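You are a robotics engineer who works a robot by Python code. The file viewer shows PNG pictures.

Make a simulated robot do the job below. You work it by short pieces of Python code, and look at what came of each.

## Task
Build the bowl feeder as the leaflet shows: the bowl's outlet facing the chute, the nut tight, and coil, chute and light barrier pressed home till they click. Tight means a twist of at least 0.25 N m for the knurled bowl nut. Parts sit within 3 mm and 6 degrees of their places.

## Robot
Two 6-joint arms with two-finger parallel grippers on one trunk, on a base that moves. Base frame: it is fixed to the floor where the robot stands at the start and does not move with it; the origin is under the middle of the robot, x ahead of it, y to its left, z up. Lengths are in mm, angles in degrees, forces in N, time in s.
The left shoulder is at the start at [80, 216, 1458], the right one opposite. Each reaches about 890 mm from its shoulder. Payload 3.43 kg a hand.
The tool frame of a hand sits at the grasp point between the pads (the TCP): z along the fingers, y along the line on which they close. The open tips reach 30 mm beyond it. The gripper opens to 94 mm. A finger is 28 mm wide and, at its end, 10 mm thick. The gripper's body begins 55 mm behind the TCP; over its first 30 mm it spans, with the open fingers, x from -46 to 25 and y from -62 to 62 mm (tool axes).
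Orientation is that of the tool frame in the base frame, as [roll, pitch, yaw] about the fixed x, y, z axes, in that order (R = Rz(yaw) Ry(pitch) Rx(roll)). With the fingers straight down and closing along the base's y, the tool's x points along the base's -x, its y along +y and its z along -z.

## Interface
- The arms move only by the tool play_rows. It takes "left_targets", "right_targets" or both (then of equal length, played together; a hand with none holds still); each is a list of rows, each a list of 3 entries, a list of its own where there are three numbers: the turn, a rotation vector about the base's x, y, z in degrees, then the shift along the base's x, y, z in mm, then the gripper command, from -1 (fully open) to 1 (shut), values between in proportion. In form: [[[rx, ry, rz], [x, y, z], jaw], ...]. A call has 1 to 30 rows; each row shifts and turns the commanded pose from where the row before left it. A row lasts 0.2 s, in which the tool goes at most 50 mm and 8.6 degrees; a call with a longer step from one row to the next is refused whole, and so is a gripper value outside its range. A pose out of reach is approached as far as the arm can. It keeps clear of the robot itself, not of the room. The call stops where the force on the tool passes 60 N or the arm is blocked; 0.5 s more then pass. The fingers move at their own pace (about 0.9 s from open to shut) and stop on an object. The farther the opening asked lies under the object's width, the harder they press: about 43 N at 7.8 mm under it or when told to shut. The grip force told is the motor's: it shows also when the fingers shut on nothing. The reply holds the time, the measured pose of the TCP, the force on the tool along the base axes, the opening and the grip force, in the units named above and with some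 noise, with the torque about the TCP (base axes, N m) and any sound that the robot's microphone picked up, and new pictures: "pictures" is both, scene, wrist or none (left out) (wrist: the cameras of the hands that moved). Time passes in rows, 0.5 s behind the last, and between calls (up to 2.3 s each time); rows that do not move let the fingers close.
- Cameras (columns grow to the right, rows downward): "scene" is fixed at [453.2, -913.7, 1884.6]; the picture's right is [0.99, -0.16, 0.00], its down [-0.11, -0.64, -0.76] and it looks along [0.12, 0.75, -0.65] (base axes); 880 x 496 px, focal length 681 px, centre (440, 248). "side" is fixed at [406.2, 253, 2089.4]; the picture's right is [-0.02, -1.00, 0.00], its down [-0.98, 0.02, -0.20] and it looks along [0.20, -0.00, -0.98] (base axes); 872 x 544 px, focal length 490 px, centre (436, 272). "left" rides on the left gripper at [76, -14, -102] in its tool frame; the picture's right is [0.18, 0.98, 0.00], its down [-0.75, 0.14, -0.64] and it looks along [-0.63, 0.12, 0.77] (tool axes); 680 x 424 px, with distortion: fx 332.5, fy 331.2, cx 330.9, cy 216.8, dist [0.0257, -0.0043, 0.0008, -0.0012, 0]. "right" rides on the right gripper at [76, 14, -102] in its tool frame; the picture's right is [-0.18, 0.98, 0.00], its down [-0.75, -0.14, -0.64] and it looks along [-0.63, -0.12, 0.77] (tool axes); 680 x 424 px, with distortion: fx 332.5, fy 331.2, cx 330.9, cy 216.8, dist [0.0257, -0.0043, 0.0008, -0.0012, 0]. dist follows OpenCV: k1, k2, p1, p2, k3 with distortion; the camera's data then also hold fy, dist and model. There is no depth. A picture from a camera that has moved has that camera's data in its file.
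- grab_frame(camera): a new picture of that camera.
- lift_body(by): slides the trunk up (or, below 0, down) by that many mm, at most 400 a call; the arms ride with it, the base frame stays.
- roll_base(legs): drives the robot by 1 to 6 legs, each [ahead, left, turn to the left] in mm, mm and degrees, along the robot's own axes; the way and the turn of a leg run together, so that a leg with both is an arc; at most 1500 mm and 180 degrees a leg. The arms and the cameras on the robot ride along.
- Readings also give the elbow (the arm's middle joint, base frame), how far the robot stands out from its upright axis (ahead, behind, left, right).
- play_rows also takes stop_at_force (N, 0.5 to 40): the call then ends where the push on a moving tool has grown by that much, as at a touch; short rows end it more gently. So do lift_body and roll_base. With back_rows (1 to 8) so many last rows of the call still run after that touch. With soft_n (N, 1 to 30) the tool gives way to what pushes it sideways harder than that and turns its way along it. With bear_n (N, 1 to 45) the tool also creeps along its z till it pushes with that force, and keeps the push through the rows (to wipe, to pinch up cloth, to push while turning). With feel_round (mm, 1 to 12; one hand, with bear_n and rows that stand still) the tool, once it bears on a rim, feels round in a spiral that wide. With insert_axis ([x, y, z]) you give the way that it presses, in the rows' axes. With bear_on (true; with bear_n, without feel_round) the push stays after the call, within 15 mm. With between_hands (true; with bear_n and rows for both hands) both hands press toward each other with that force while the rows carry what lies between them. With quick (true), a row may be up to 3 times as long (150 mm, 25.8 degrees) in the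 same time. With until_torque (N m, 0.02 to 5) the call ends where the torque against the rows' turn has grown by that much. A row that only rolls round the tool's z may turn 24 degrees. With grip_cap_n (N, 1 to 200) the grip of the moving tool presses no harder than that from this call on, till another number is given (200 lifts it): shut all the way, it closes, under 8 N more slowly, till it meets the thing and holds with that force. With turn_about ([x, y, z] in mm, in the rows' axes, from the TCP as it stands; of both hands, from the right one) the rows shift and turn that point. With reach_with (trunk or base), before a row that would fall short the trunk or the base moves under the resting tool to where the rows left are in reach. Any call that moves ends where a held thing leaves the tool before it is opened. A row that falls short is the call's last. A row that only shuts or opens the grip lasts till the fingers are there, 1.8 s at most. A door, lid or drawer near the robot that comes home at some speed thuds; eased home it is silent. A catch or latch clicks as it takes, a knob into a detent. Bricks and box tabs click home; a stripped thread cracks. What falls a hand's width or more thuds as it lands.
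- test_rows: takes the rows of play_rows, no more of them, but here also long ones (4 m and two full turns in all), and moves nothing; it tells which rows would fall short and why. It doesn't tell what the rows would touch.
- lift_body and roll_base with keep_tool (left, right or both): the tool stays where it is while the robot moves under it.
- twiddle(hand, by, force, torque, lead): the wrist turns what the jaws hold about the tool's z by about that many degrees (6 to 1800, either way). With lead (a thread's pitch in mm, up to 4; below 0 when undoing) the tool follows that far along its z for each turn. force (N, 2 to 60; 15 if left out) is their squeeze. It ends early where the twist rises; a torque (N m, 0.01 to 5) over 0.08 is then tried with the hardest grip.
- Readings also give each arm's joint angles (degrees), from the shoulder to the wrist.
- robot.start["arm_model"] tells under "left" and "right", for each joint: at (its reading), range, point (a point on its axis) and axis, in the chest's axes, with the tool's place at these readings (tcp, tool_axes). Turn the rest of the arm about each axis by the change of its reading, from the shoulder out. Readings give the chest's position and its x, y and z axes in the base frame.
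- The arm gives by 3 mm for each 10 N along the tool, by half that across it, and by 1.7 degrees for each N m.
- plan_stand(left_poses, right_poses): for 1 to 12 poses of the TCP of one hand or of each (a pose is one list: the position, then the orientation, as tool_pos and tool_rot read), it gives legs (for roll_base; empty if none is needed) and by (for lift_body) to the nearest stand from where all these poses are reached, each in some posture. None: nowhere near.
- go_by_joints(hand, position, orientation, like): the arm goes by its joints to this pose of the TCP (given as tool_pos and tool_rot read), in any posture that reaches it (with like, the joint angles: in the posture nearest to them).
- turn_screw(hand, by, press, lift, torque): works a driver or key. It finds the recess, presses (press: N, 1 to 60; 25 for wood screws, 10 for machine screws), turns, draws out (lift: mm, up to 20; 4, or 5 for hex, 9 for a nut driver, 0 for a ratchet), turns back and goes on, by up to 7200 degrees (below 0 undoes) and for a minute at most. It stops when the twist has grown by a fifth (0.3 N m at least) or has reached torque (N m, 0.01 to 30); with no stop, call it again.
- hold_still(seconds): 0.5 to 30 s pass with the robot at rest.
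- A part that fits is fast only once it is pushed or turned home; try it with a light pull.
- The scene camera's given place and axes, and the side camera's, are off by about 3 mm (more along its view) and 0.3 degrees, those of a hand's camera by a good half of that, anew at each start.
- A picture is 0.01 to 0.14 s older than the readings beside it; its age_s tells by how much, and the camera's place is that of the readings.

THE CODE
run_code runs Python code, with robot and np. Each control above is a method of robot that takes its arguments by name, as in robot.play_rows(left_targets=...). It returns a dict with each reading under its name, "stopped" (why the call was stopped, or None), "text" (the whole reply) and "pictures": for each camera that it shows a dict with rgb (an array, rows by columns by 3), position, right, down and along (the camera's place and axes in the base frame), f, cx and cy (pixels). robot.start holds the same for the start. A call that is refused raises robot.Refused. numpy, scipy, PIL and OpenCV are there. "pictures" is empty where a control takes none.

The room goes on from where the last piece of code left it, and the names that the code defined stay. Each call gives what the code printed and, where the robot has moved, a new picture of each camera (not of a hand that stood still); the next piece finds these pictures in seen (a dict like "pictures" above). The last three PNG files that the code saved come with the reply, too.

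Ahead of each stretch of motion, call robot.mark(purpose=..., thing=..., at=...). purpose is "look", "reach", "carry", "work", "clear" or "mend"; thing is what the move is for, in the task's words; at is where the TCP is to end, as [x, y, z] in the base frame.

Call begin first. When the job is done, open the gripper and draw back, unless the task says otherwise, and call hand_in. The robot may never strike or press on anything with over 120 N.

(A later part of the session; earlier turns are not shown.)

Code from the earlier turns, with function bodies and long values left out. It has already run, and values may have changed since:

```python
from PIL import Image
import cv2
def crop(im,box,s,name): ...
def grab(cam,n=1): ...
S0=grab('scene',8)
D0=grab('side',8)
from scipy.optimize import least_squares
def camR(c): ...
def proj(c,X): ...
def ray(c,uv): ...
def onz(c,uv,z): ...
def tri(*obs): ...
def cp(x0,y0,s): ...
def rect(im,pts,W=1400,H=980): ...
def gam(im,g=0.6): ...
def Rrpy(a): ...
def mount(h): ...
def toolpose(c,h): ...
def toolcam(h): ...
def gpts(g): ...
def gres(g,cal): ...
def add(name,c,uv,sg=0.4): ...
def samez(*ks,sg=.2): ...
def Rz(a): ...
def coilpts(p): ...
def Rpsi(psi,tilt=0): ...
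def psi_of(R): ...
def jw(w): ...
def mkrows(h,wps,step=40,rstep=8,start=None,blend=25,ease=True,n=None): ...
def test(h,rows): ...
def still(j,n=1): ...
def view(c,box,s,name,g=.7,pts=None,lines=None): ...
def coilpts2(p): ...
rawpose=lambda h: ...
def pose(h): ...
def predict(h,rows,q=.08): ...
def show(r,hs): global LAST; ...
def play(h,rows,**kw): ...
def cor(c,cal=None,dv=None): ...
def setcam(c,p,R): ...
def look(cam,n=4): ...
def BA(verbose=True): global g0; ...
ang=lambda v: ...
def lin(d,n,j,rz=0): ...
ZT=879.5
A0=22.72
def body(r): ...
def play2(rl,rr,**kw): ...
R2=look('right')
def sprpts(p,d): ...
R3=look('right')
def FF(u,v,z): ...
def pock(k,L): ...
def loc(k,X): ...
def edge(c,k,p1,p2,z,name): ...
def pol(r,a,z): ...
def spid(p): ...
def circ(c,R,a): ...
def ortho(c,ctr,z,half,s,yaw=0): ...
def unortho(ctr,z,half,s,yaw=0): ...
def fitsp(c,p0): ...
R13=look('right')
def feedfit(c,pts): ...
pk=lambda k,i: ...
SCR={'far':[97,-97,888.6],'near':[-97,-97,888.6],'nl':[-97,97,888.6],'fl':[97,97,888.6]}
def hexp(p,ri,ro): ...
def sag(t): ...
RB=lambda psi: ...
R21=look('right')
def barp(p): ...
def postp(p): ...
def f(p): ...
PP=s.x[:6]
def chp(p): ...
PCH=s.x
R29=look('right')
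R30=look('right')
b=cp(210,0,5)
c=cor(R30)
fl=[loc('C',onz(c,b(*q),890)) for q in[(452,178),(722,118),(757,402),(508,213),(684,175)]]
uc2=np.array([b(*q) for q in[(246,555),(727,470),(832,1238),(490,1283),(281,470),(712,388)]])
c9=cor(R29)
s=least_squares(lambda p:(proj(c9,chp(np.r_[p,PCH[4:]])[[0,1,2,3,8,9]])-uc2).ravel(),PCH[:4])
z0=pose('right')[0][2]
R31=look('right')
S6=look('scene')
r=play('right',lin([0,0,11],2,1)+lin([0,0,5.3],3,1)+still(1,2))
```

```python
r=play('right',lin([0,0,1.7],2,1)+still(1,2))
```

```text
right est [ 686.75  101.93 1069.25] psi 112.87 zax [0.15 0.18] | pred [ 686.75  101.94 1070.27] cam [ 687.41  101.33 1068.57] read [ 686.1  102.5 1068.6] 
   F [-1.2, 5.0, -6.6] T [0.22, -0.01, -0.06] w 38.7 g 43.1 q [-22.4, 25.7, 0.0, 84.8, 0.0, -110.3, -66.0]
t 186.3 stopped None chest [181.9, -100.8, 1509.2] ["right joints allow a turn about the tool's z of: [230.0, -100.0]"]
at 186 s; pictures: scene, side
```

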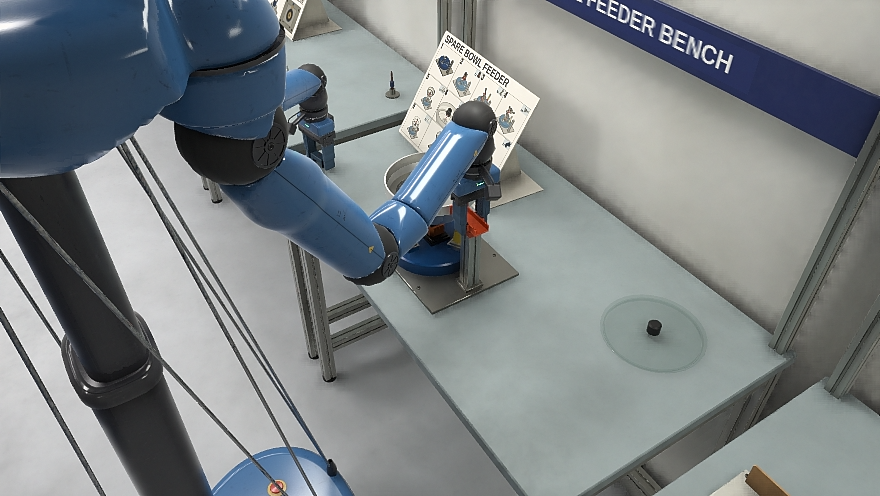

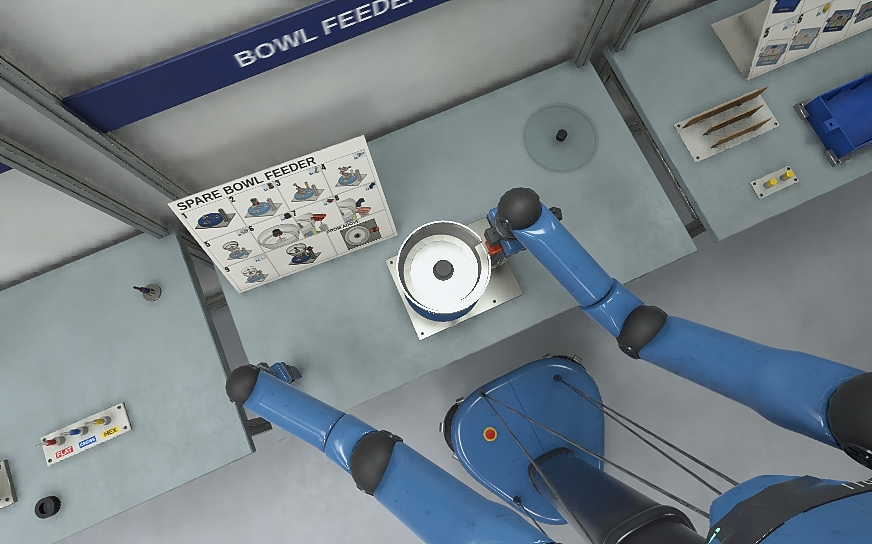

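```python
robot.mark(purpose='clear',thing='chute',at=[852,-70,990])
rl=lin([-.8,2.4,0],1,jw(60))+still(jw(60))
play2(rl,lin([0,0,-3],1,jw(58))+still(jw(58)))
robot.mark(purpose='reach',thing='light barrier',at=[394,618,915])
play('left',still(1)); zl=pose('left')[0][2]-ZT; L18=look('left')
PL=FF(0.3,-140.6,1060.3+6+zl); print(PL)
rl=mkrows('left',[([397,615,975],None,None),([600,430,1121],65,None),([700,240,1122],100,None),(PL+[1,0,12],112.7,None),(PL,None,None)],step=38,blend=14)
rr=mkrows('right',[([688,99,1097],None,None),([730,20,1088],100,None),([852,-70,990],50,jw(50))],n=11,blend=12); rr+=still(jw(50),len(rl)-11)
t=robot.test_rows(left_targets=rl,right_targets=rr); print(t['text'])
if 'every row' in t['text'] and 43<LAST['left_width']<49:
    robot.mark(purpose='carry',thing='light barrier',at=(PL-[0,0,20]).tolist())
    play2(rl,rr)
L19=look('left'); view(L19,(230,30,450,260),5,'a.png',g=.7); R32=look('right')
```

```text
left est [393.69 617.61 915.04] psi 33.99 zax [-0.02  0.09] | pred [393.92 618.1  915.15] cam [392.89 617.28 915.25] read [394.2 617.3 914.7] 
   F [0.9, 0.1, 0.8] T [0.0, -0.02, -0.01] w 59.5 g 0.1 q [40.3, 36.5, 0.0, 38.3, -0.1, -74.8, -30.9]
right est [ 685.03   99.62 1069.55] psi 112.86 zax [0.06 0.18] | pred [ 686.75  101.93 1066.25] cam [ 685.86   99.53 1069.31] read [ 684.2   99.7 1069.8] 
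   F [0.2, 0.3, -0.2] T [0.02, 0.02, -0.01] w 57.6 g 0.0 q [-22.3, 25.8, 0.0, 84.8, 0.0, -110.4, -66.0]
t 187.6 stopped None chest [180.4, -103.0, 1509.5] ["left joints allow a turn about the tool's z of: [140.0, -200.0]", "right joints allow a turn about the tool's z of: [230.0, -100.0]"]
left est [394.05 617.94 915.32] psi 33.98 zax [-0.09  0.03] | pred [393.69 617.61 915.04] cam [394.01 618.74 916.04] read [394.7 617.7 915.1] 
   F [-0.6, -0.7, 0.0] T [-0.01, -0.03, -0.01] w 45.9 g 43.1 q [40.3, 36.8, 0.0, 38.0, -0.1, -74.8, -30.9]
t 188.7 stopped None chest [180.6, -103.0, 1509.5] ["left joints allow a turn about the tool's z of: [140.0, -200.0]"]
[ 686.58  101.18 1102.12]
every row is in reach
left est [ 619.7   396.85 1120.37] psi 71.58 zax [0.47 0.24] | pred [ 686.58  101.18 1102.12] cam [ 620.2   396.3  1120.49] read [ 619.   398.3 1120.3] 
   F [-0.8, 0.1, -0.2] T [-0.03, -0.01, -0.01] w 45.9 g 42.9 q [6.1, 32.4, 0.0, 83.2, 0.0, -115.1, 41.0]
right est [851.87 -70.1  992.  ] psi 50.01 zax [-0.34 -0.36] | pred [852. -70. 990.] cam [851.33 -71.2  991.81] read [852.4 -69.  992.2] 
   F [-0.3, 0.5, 0.3] T [-0.01, 0.0, 0.01] w 52.0 g 0.0 q [3.4, 33.2, 0.0, 58.2, -0.2, -91.9, -28.8]
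t 191.7 stopped None chest [180.1, -102.5, 1509.5] ['left hand out of reach, approached as far as the arm can: row 12 (row 12: joint 5 at its end (1 is at the shoulder); short by 13.0 mm and 2.0 degrees)', "left joints allow a turn about the tool's z of: [210.0, -130.0]", "right joints allow a turn about the tool's z of: [200.0, -140.0]"]
at 192 s; pictures: scene, right, left, side, a.png
```

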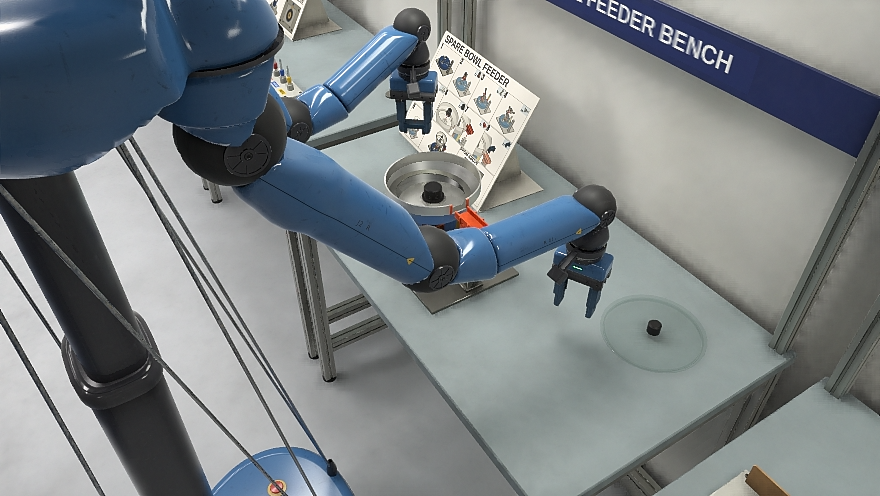

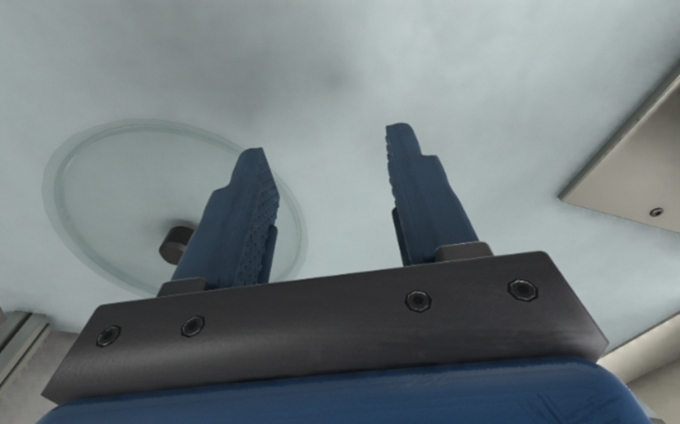

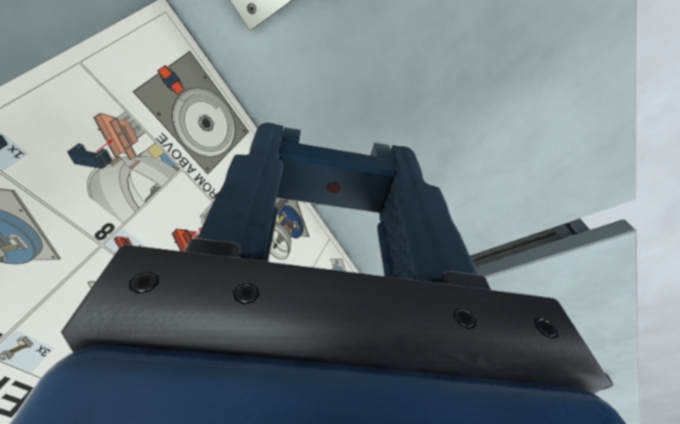

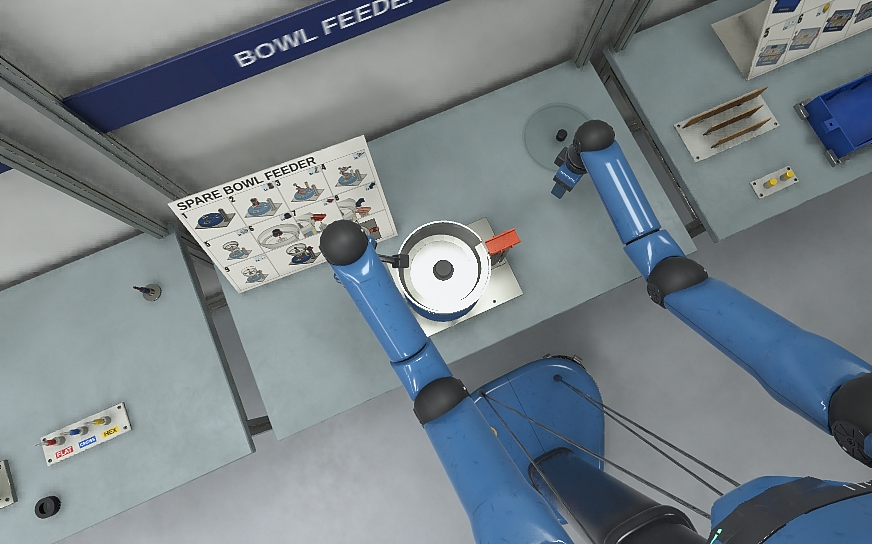

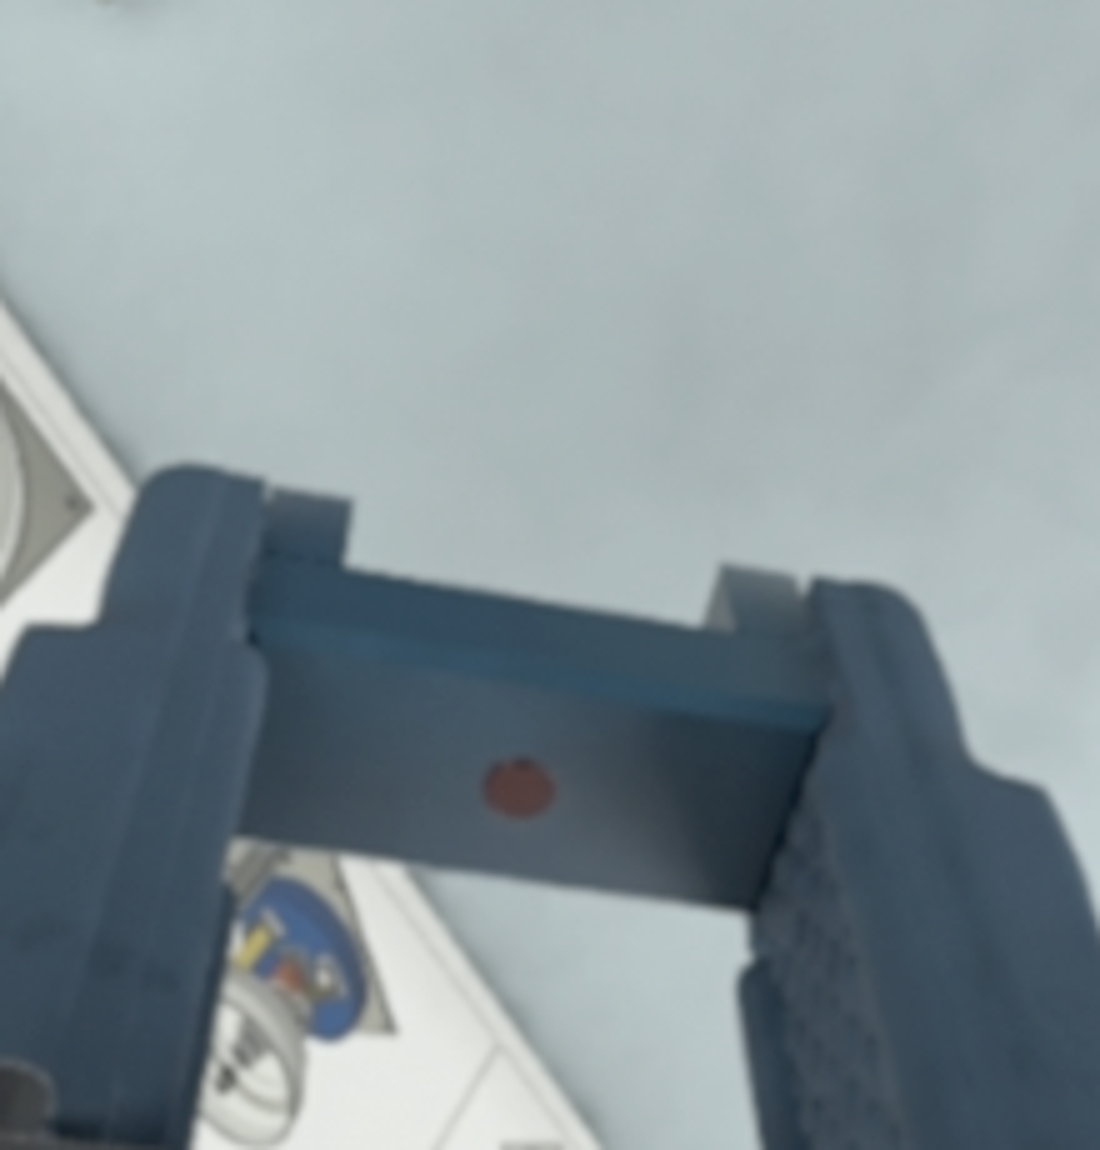

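```python
im=Image.fromarray(L19['rgb']).crop((0,40,260,260)).resize((1300,1100),Image.BICUBIC).rotate(-125,Image.BICUBIC); im.save('b.png')
rl=mkrows('left',[([660,365,1118],78,None),([722,250,1119],98,None),([715,140,1114],112.7,None),(PL+[3,0,8],112.7,None),(PL+[0,0,1],None,None)],step=32,blend=14)
t=test('left',rl)
if 'every row' in t['text']: play('left',rl)
L20=look('left'); view(L20,(230,30,450,260),5,'a.png',g=.7)
```

```text
12 rows: every row is in reach
left est [ 689.41   99.18 1103.03] psi 112.76 zax [-0.24 -0.2 ] | pred [ 686.58  101.18 1103.12] cam [ 690.12   99.05 1103.16] read [ 688.7   99.3 1102.9] 
   F [-0.9, 0.0, 0.6] T [0.02, 0.0, 0.0] w 45.9 g 42.7 q [-27.4, 31.3, 0.0, 81.7, 0.2, -113.2, 115.7]
t 194.6 stopped None chest [180.6, -103.2, 1509.5] ["left joints allow a turn about the tool's z of: [280.0, -50.0]"]
at 195 s; pictures: scene, left, side, b.png, a.png
```

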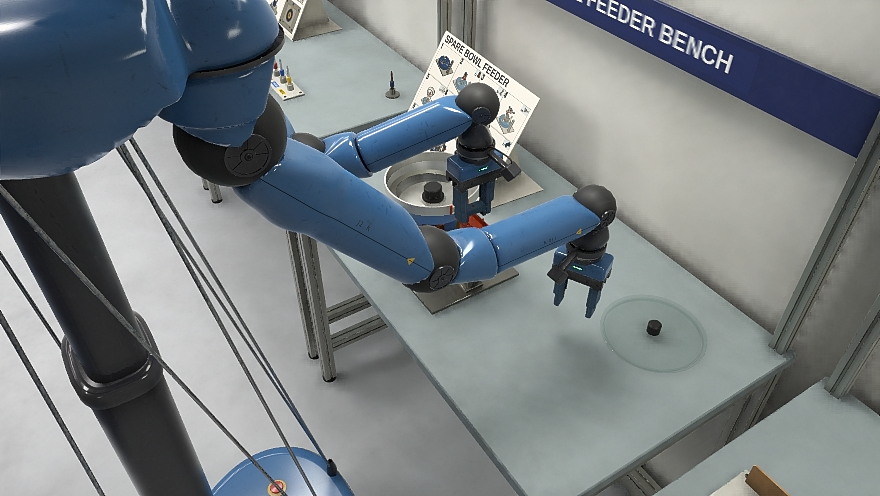

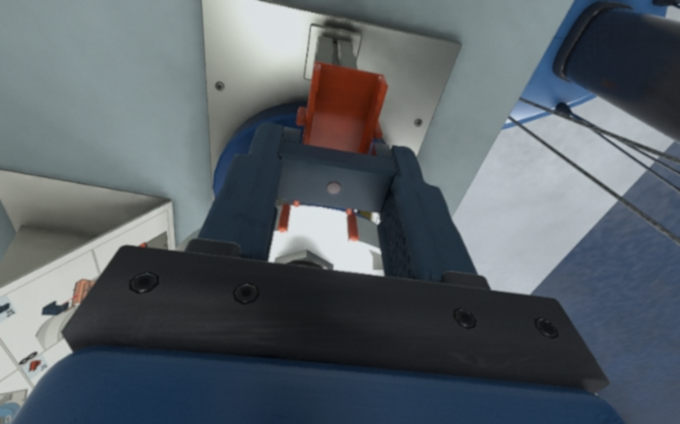

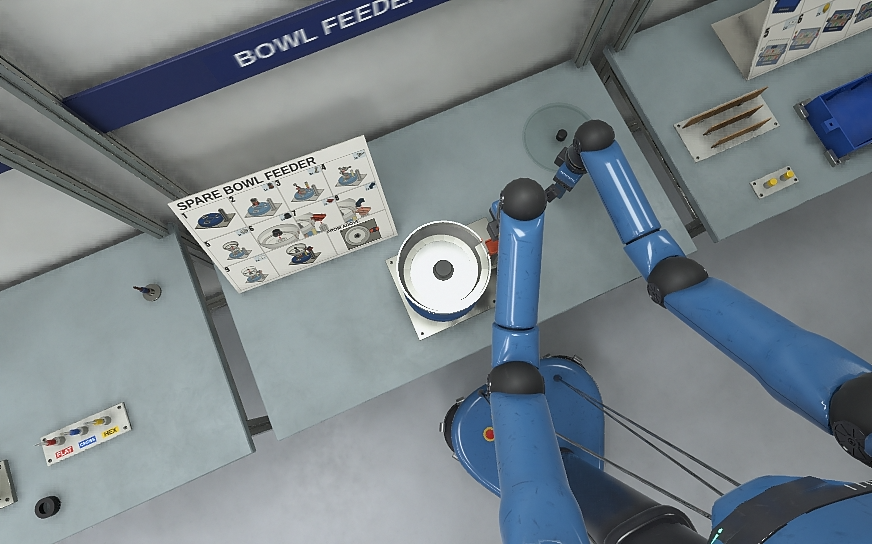

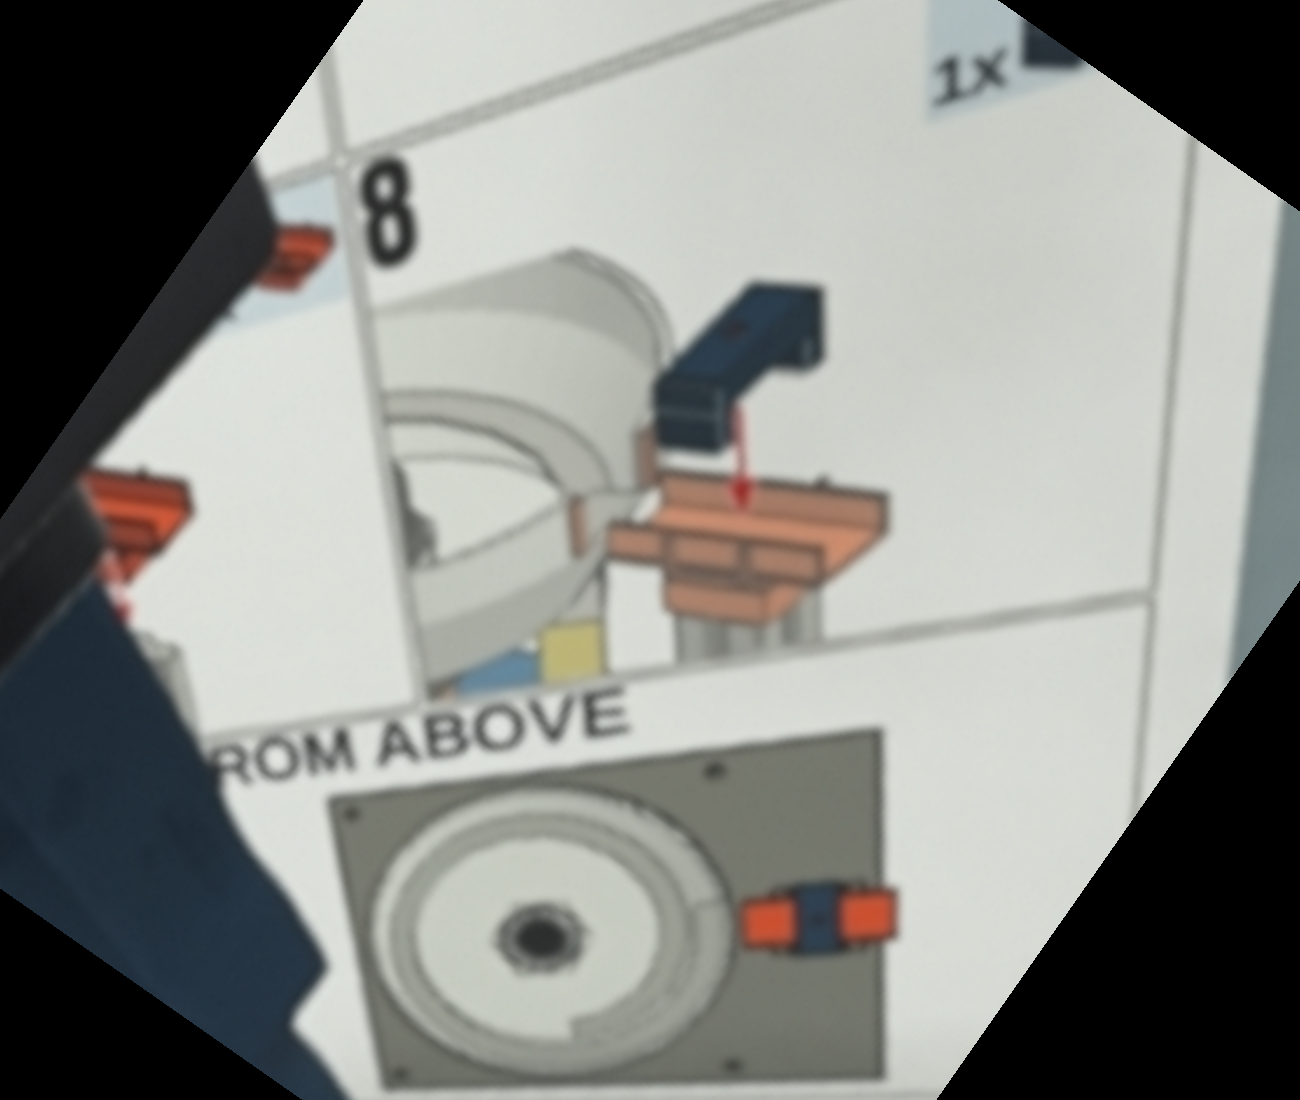

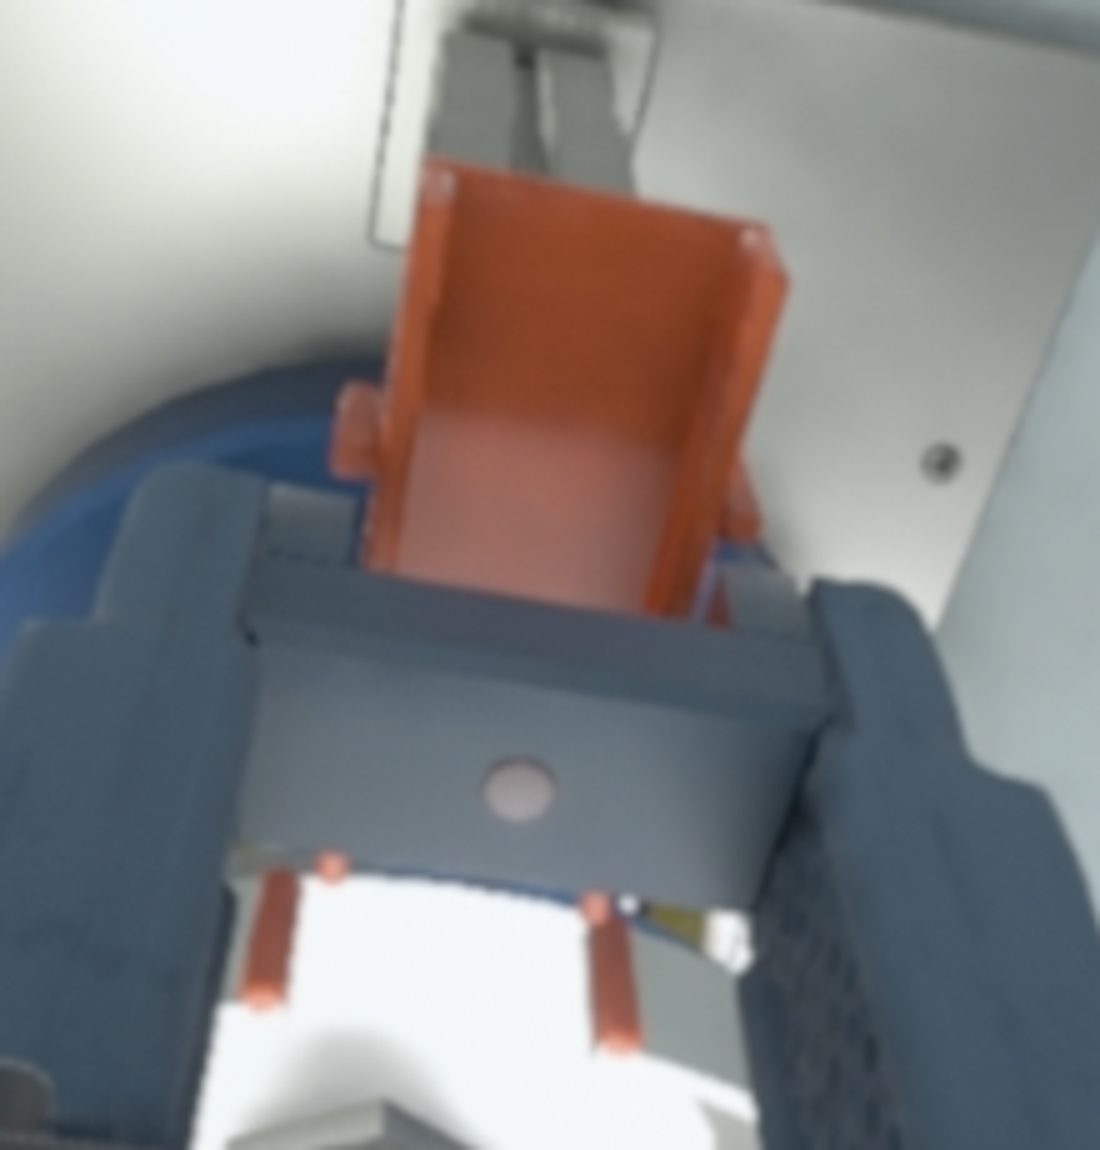

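```python
b=cp(230,30,5); c=cor(L20); p,R=pose('left'); zb=p[2]-zl
U=np.array([b(*q) for q in[(411,208),(792,283),(610,928),(316,880),(350,465),(742,531),(427,155),(769,222)]])
for w in (0,10):
    s=least_squares(lambda x:np.r_[(proj(c,chp(np.r_[x,PCH[4:]])[[0,1,2,3,4,5,8,9]])-U).ravel(),w*(x[2]-1060.3)],[687,100,1060,112.7]); print('chute',s.x,loc('C',s.x[:3]),np.abs(s.fun).max())
edge(L20,'C',b(273,487),b(796,574),zb,'legs outer'); edge(L20,'C',b(354,498),b(725,562),zb,'legs inner'); edge(L20,'C',b(262,645),b(815,735),zb+24,'top near'); edge(L20,'C',b(230,837),b(752,911),zb+24,'top far')
print('LED',loc('C',onz(c,b(519,789),zb+24.5)),'TCP',loc('C',p))
```

```text
chute [ 687.05  100.8  1061.29  112.91] [   0.59 -141.13 1061.29] 1.2384601705077216
chute [ 686.82  101.09 1060.31  112.9 ] [   0.49 -140.77 1060.31] 1.2990110832637924
legs outer mid [   1.73 -153.66 1067.21] len 47.8 ang -179.7
legs inner mid [   1.53 -153.79 1067.21] len 33.9 ang 180.0
top near mid [   1.48 -151.73 1091.21] len 44.8 ang 179.8
top far mid [   1.88 -132.8  1091.21] len 45.9 ang -179.8
LED [   1.73 -142.4  1091.71] TCP [   2.13 -143.54 1103.03]
at 195 s; pictures: none, as the robot has not moved
```

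```python
robot.mark(purpose='work',thing='light barrier',at=[688,100,1082])
z0=pose('left')[0][2]
r=play('left',lin(Rz(A0)@np.array([-1.15,1.7,-3]),2,1,.1)+lin([0,0,-14],6,1),stop_at_force=9)
if pose('left')[0][2]<1090:
    zcmd=(pose('left')[0][2] if r['stopped'] else z0-17); dz=1069-zcmd
    r=play('left',lin([0,0,dz],6,1),stop_at_force=36); print('cmd z',1069)
L21=look('left'); view(L21,(230,30,450,260),5,'a.png',g=.7)
```

```text
left est [ 687.35  100.98 1085.25] psi 112.76 zax [-0.18 -0.2 ] | pred [ 687.69  100.3  1086.03] cam [ 687.17  101.64 1084.37] read [ 687.1  101.2 1085.1] 
   F [0.9, -1.3, -0.1] T [0.0, -0.01, 0.0] w 45.9 g 42.9 q [-27.2, 30.0, 0.0, 80.8, 0.3, -110.9, 115.5]
t 196.5 stopped None chest [180.7, -103.4, 1509.8] ["left joints allow a turn about the tool's z of: [280.0, -50.0]"]
left est [ 686.3   100.39 1084.53] psi 112.80 zax [ 0.1  -0.04] | pred [ 687.35  100.98 1068.22] cam [ 685.4   100.47 1085.32] read [ 687.2  100.3 1083.8] 
   F [0.6, 1.6, 32.0] T [0.03, 0.26, 0.03] w 45.9 g 42.8 q [-27.2, 30.3, 0.0, 79.6, 0.1, -109.9, 115.5]
t 198.0 stopped None chest [176.3, -104.4, 1509.6] ["left joints allow a turn about the tool's z of: [280.0, -50.0]", 'heard: snap']
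cmd z 1069
at 198 s; pictures: scene, left, side, a.png
```

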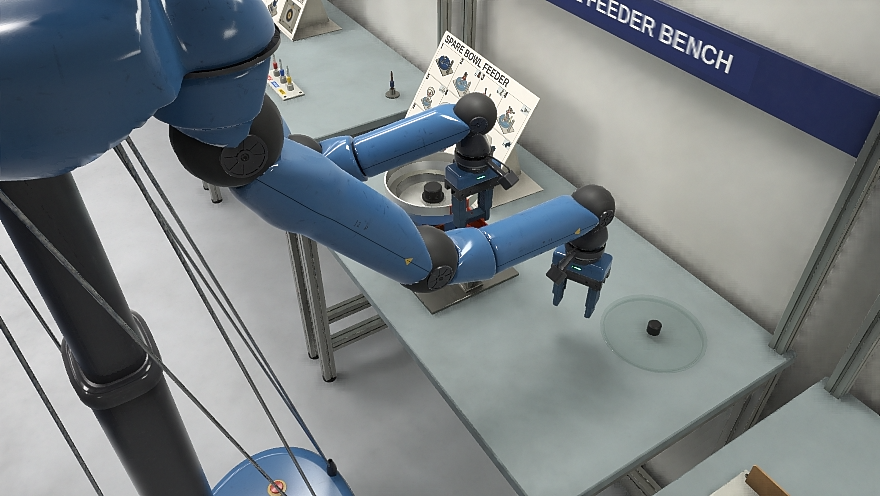

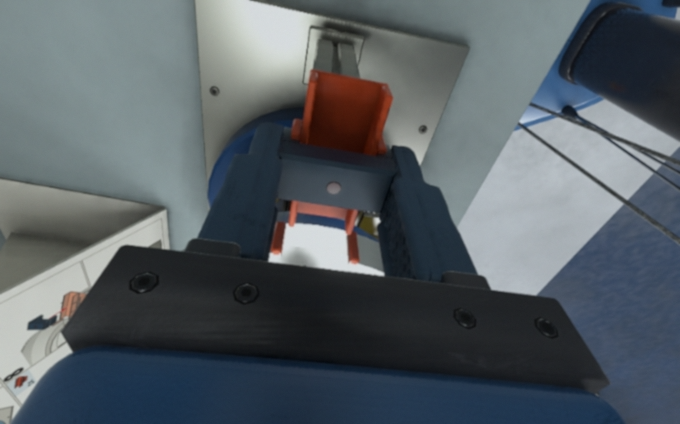

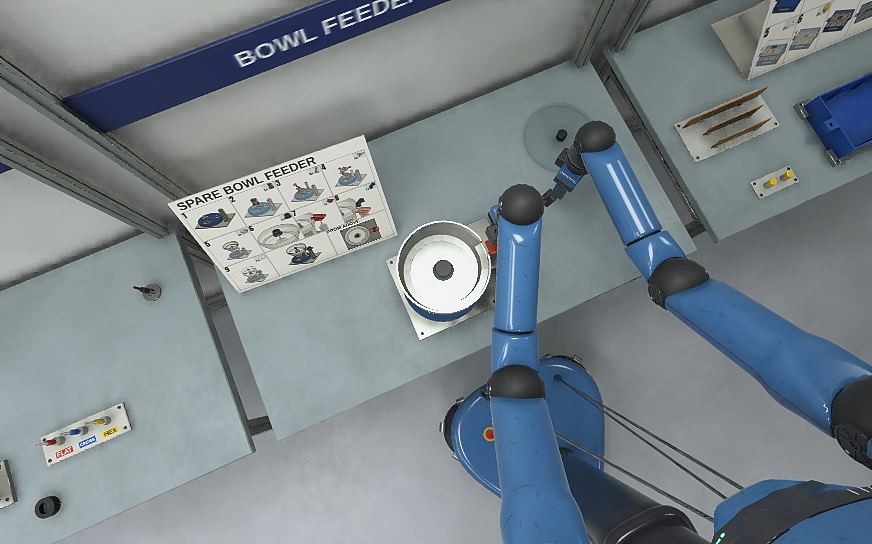

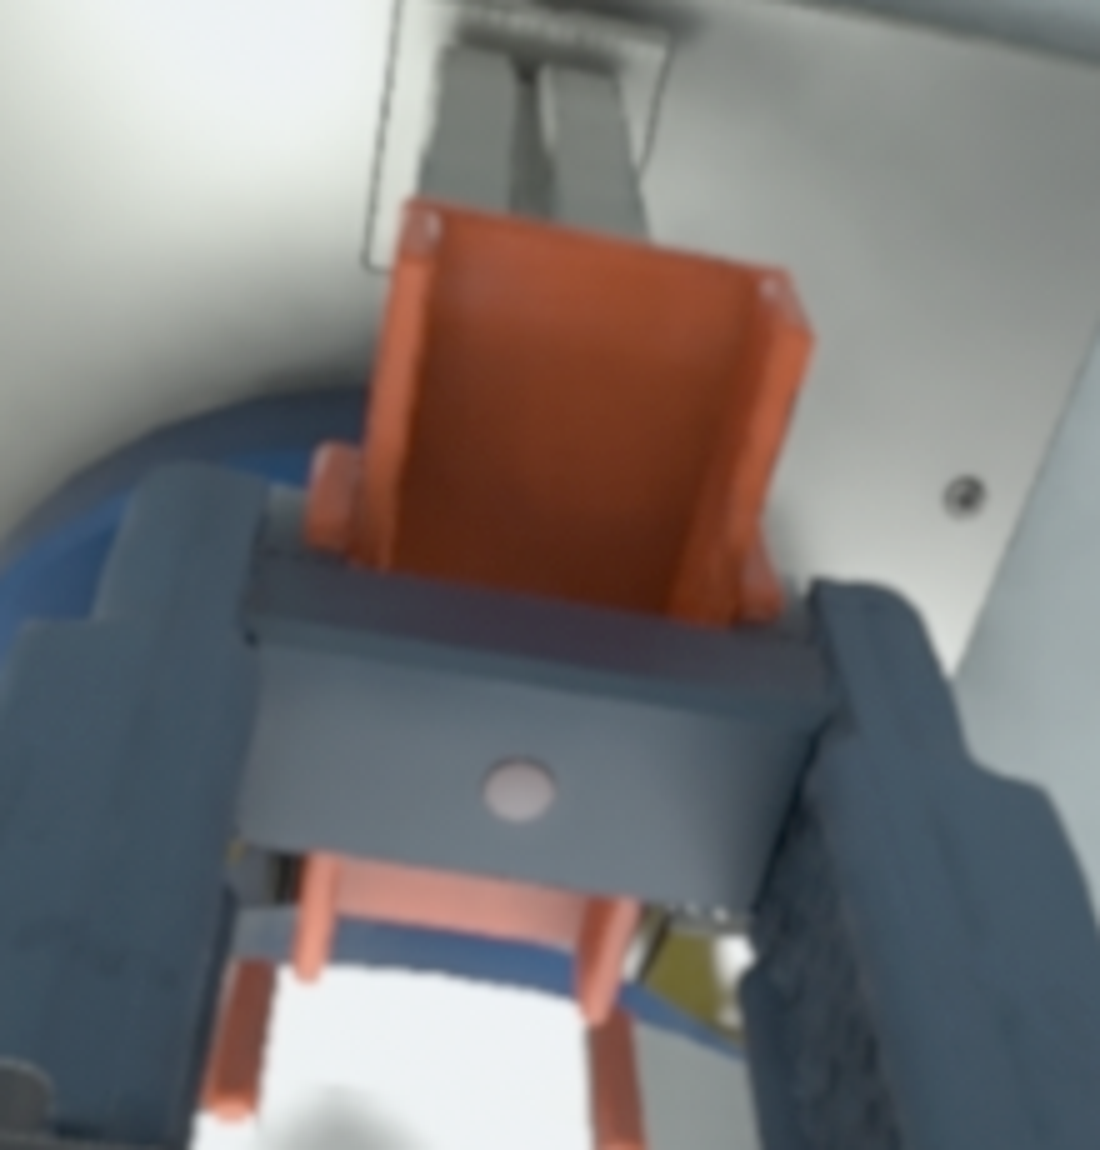

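```python
r=play('left',lin([0,0,14],2,1)+lin([0,0,5.7],3,1)+still(1,2))
ims=[gam(ortho(c,[1014,-91.5],909.5,22,10),.5) for c in (R2,R3,R13,R21,S0,D0)]
for im in ims: cv2.circle(im,(220,220),110,(255,0,255),1,cv2.LINE_AA)
Image.fromarray(np.vstack([np.hstack(ims[:3]),np.hstack(ims[3:])])).save('a.png')
def stretch(im):
    g=im.astype(float); lo,hi=np.percentile(g,[12,97]); return np.clip((g-lo)/(hi-lo)*255,0,255).astype(np.uint8)
Image.fromarray(np.hstack([stretch(ortho(c,[1014,-91.5],886,115,3)) for c in (S0,R32)])).save('b.png')
```

```text
left est [ 686.4   101.29 1087.76] psi 112.79 zax [-0.1  -0.21] | pred [ 686.3   100.39 1104.23] cam [ 686.7   100.98 1087.08] read [ 686.1  101.6 1088.4] 
   F [1.8, -0.3, 0.8] T [-0.03, -0.03, 0.03] w 45.9 g 42.6 q [-27.2, 30.1, 0.0, 81.0, 0.3, -111.2, 115.5]
t 200.2 stopped None chest [180.9, -103.8, 1507.5] ["left joints allow a turn about the tool's z of: [280.0, -50.0]", 'heard: pop']
at 200 s; pictures: scene, left, side, a.png, b.png
```

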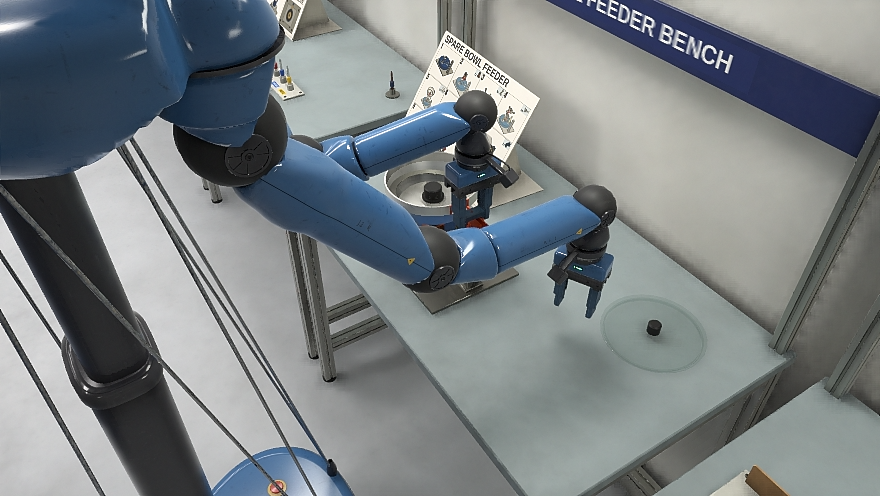

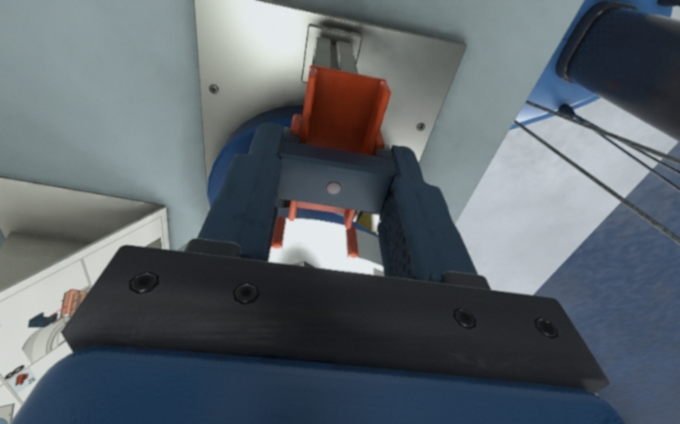

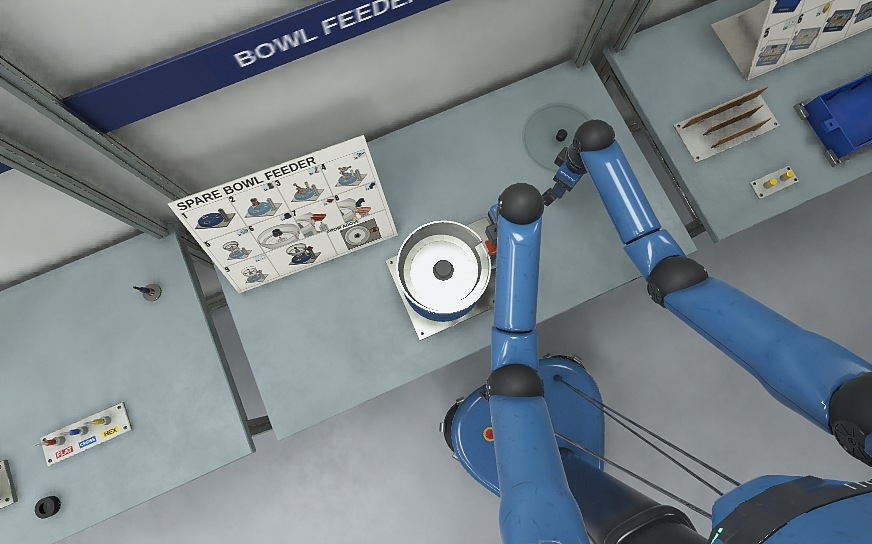

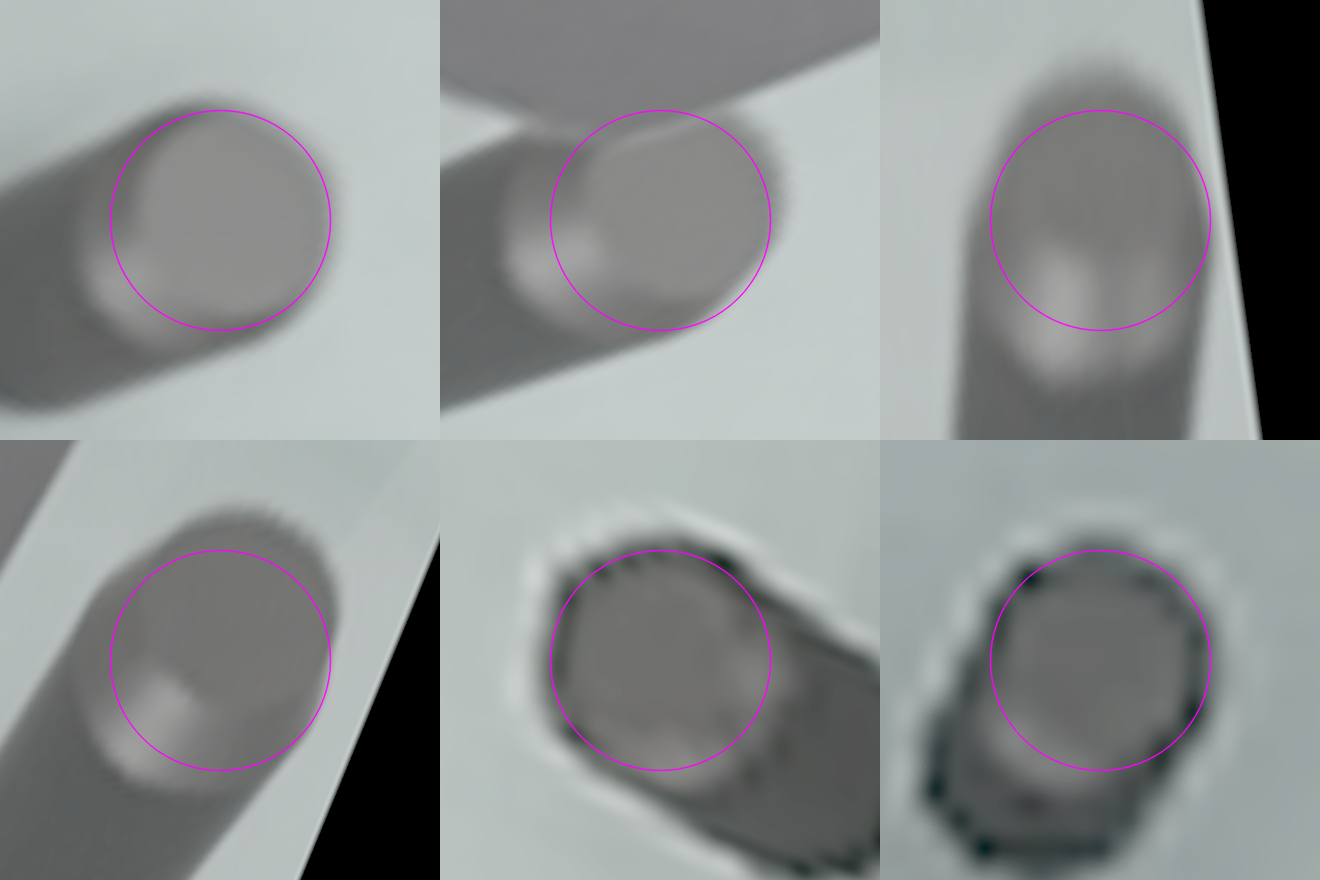

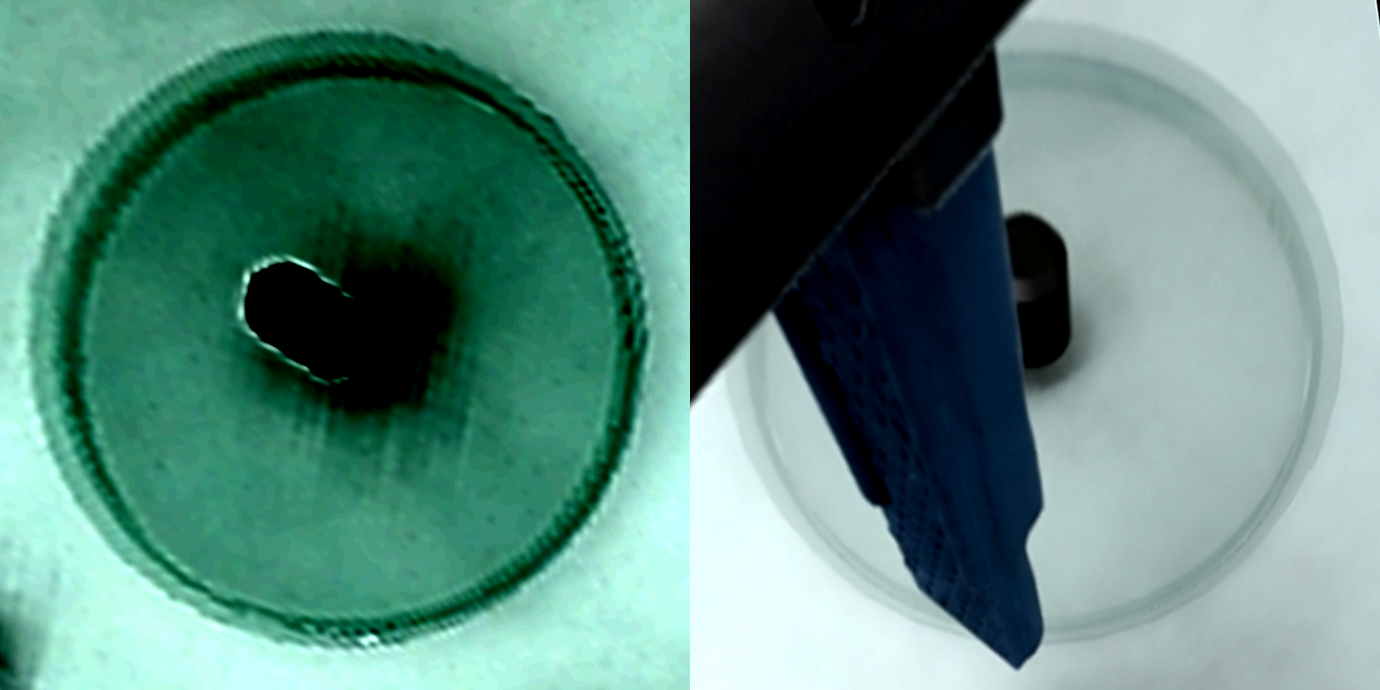

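```python
robot.mark(purpose='mend',thing='light barrier',at=[687,101,1101])
r=play('left',lin([.2,-.3,13],2,1))
L22=look('left'); view(L22,(230,30,450,260),5,'a.png',g=.7,pts=chp(np.r_[686.9,101,1060.6,112.9,PCH[4:]]))
robot.mark(purpose='work',thing='light barrier',at=[687,101,1084.5])
r=play('left',lin([0,0,-14],4,1),stop_at_force=9)
if not r['stopped']:
    r=play('left',lin([0,0,-17],6,1),stop_at_force=40)
    if 'snap' in r['text'] and not r['stopped']:
        r=play('left',lin([0,0,12.5],2,1)+lin([0,0,3.7],3,1)+still(1,2))
        if 'pop' not in r['text'] and r['left_contact_force'][2]>-5:
            r=play('left',lin([0,0,min(2.5,(6.3+r['left_contact_force'][2])/1.9)],2,1)+still(1,2))
```

```text
left est [ 686.    101.58 1100.69] psi 112.81 zax [-0.16 -0.18] | pred [ 686.6   100.99 1100.76] cam [ 685.93  100.94 1101.98] read [ 685.3  103.  1099.3] 
   F [-0.5, 0.0, -0.2] T [-0.03, -0.02, -0.02] w 45.9 g 42.9 q [-27.2, 30.6, 0.0, 82.5, 0.2, -113.3, 115.5]
t 201.2 stopped None chest [180.7, -101.5, 1508.5] ["left joints allow a turn about the tool's z of: [280.0, -50.0]"]
left est [ 686.45  101.21 1086.59] psi 112.78 zax [-0.12 -0.18] | pred [ 686.    101.58 1086.69] cam [ 687.8   100.47 1086.71] read [ 685.9  101.3 1086.3] 
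   F [2.7, -0.5, -0.1] T [-0.04, -0.09, -0.01] w 45.9 g 42.9 q [-27.2, 30.0, 0.0, 81.0, 0.3, -111.2, 115.6]
t 202.3 stopped None chest [180.5, -102.8, 1508.3] ["left joints allow a turn about the tool's z of: [280.0, -50.0]"]
left est [ 687.73  101.1  1084.46] psi 112.79 zax [ 0.21 -0.16] | pred [ 686.45  101.21 1069.59] cam [ 687.27  100.89 1084.86] read [ 688.2  101.3 1084.1] 
   F [4.0, 1.9, 28.0] T [0.06, 0.26, 0.01] w 45.9 g 43.1 q [-27.2, 30.3, 0.0, 79.7, 0.2, -110.0, 115.5]
t 203.8 stopped None chest [177.8, -104.0, 1509.0] ["left joints allow a turn about the tool's z of: [280.0, -50.0]", 'heard: snap']
left est [ 687.83  101.21 1084.49] psi 112.83 zax [-0.01 -0.22] | pred [ 687.73  101.1  1100.66] cam [ 687.35  101.02 1084.84] read [ 688.3  101.4 1084.1] 
   F [3.9, -1.0, -1.0] T [-0.03, -0.14, 0.01] w 45.9 g 42.5 q [-27.2, 29.8, 0.0, 80.9, 0.2, -110.6, 115.6]
t 205.2 stopped None chest [182.6, -102.5, 1508.8] ["left joints allow a turn about the tool's z of: [280.0, -50.0]"]
left est [ 688.06  101.25 1084.2 ] psi 112.83 zax [-0.1  -0.25] | pred [ 687.83  101.21 1086.99] cam [ 687.82  101.1  1084.3 ] read [ 688.3  101.4 1084.1] 
   F [4.4, -1.1, -7.2] T [0.01, -0.21, -0.01] w 45.9 g 43.0 q [-27.3, 29.8, 0.0, 81.0, 0.2, -110.7, 115.6]
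t 206.1 stopped None chest [181.9, -102.6, 1508.4] ["left joints allow a turn about the tool's z of: [280.0, -50.0]"]
at 206 s; pictures: scene, left, side, a.png
```

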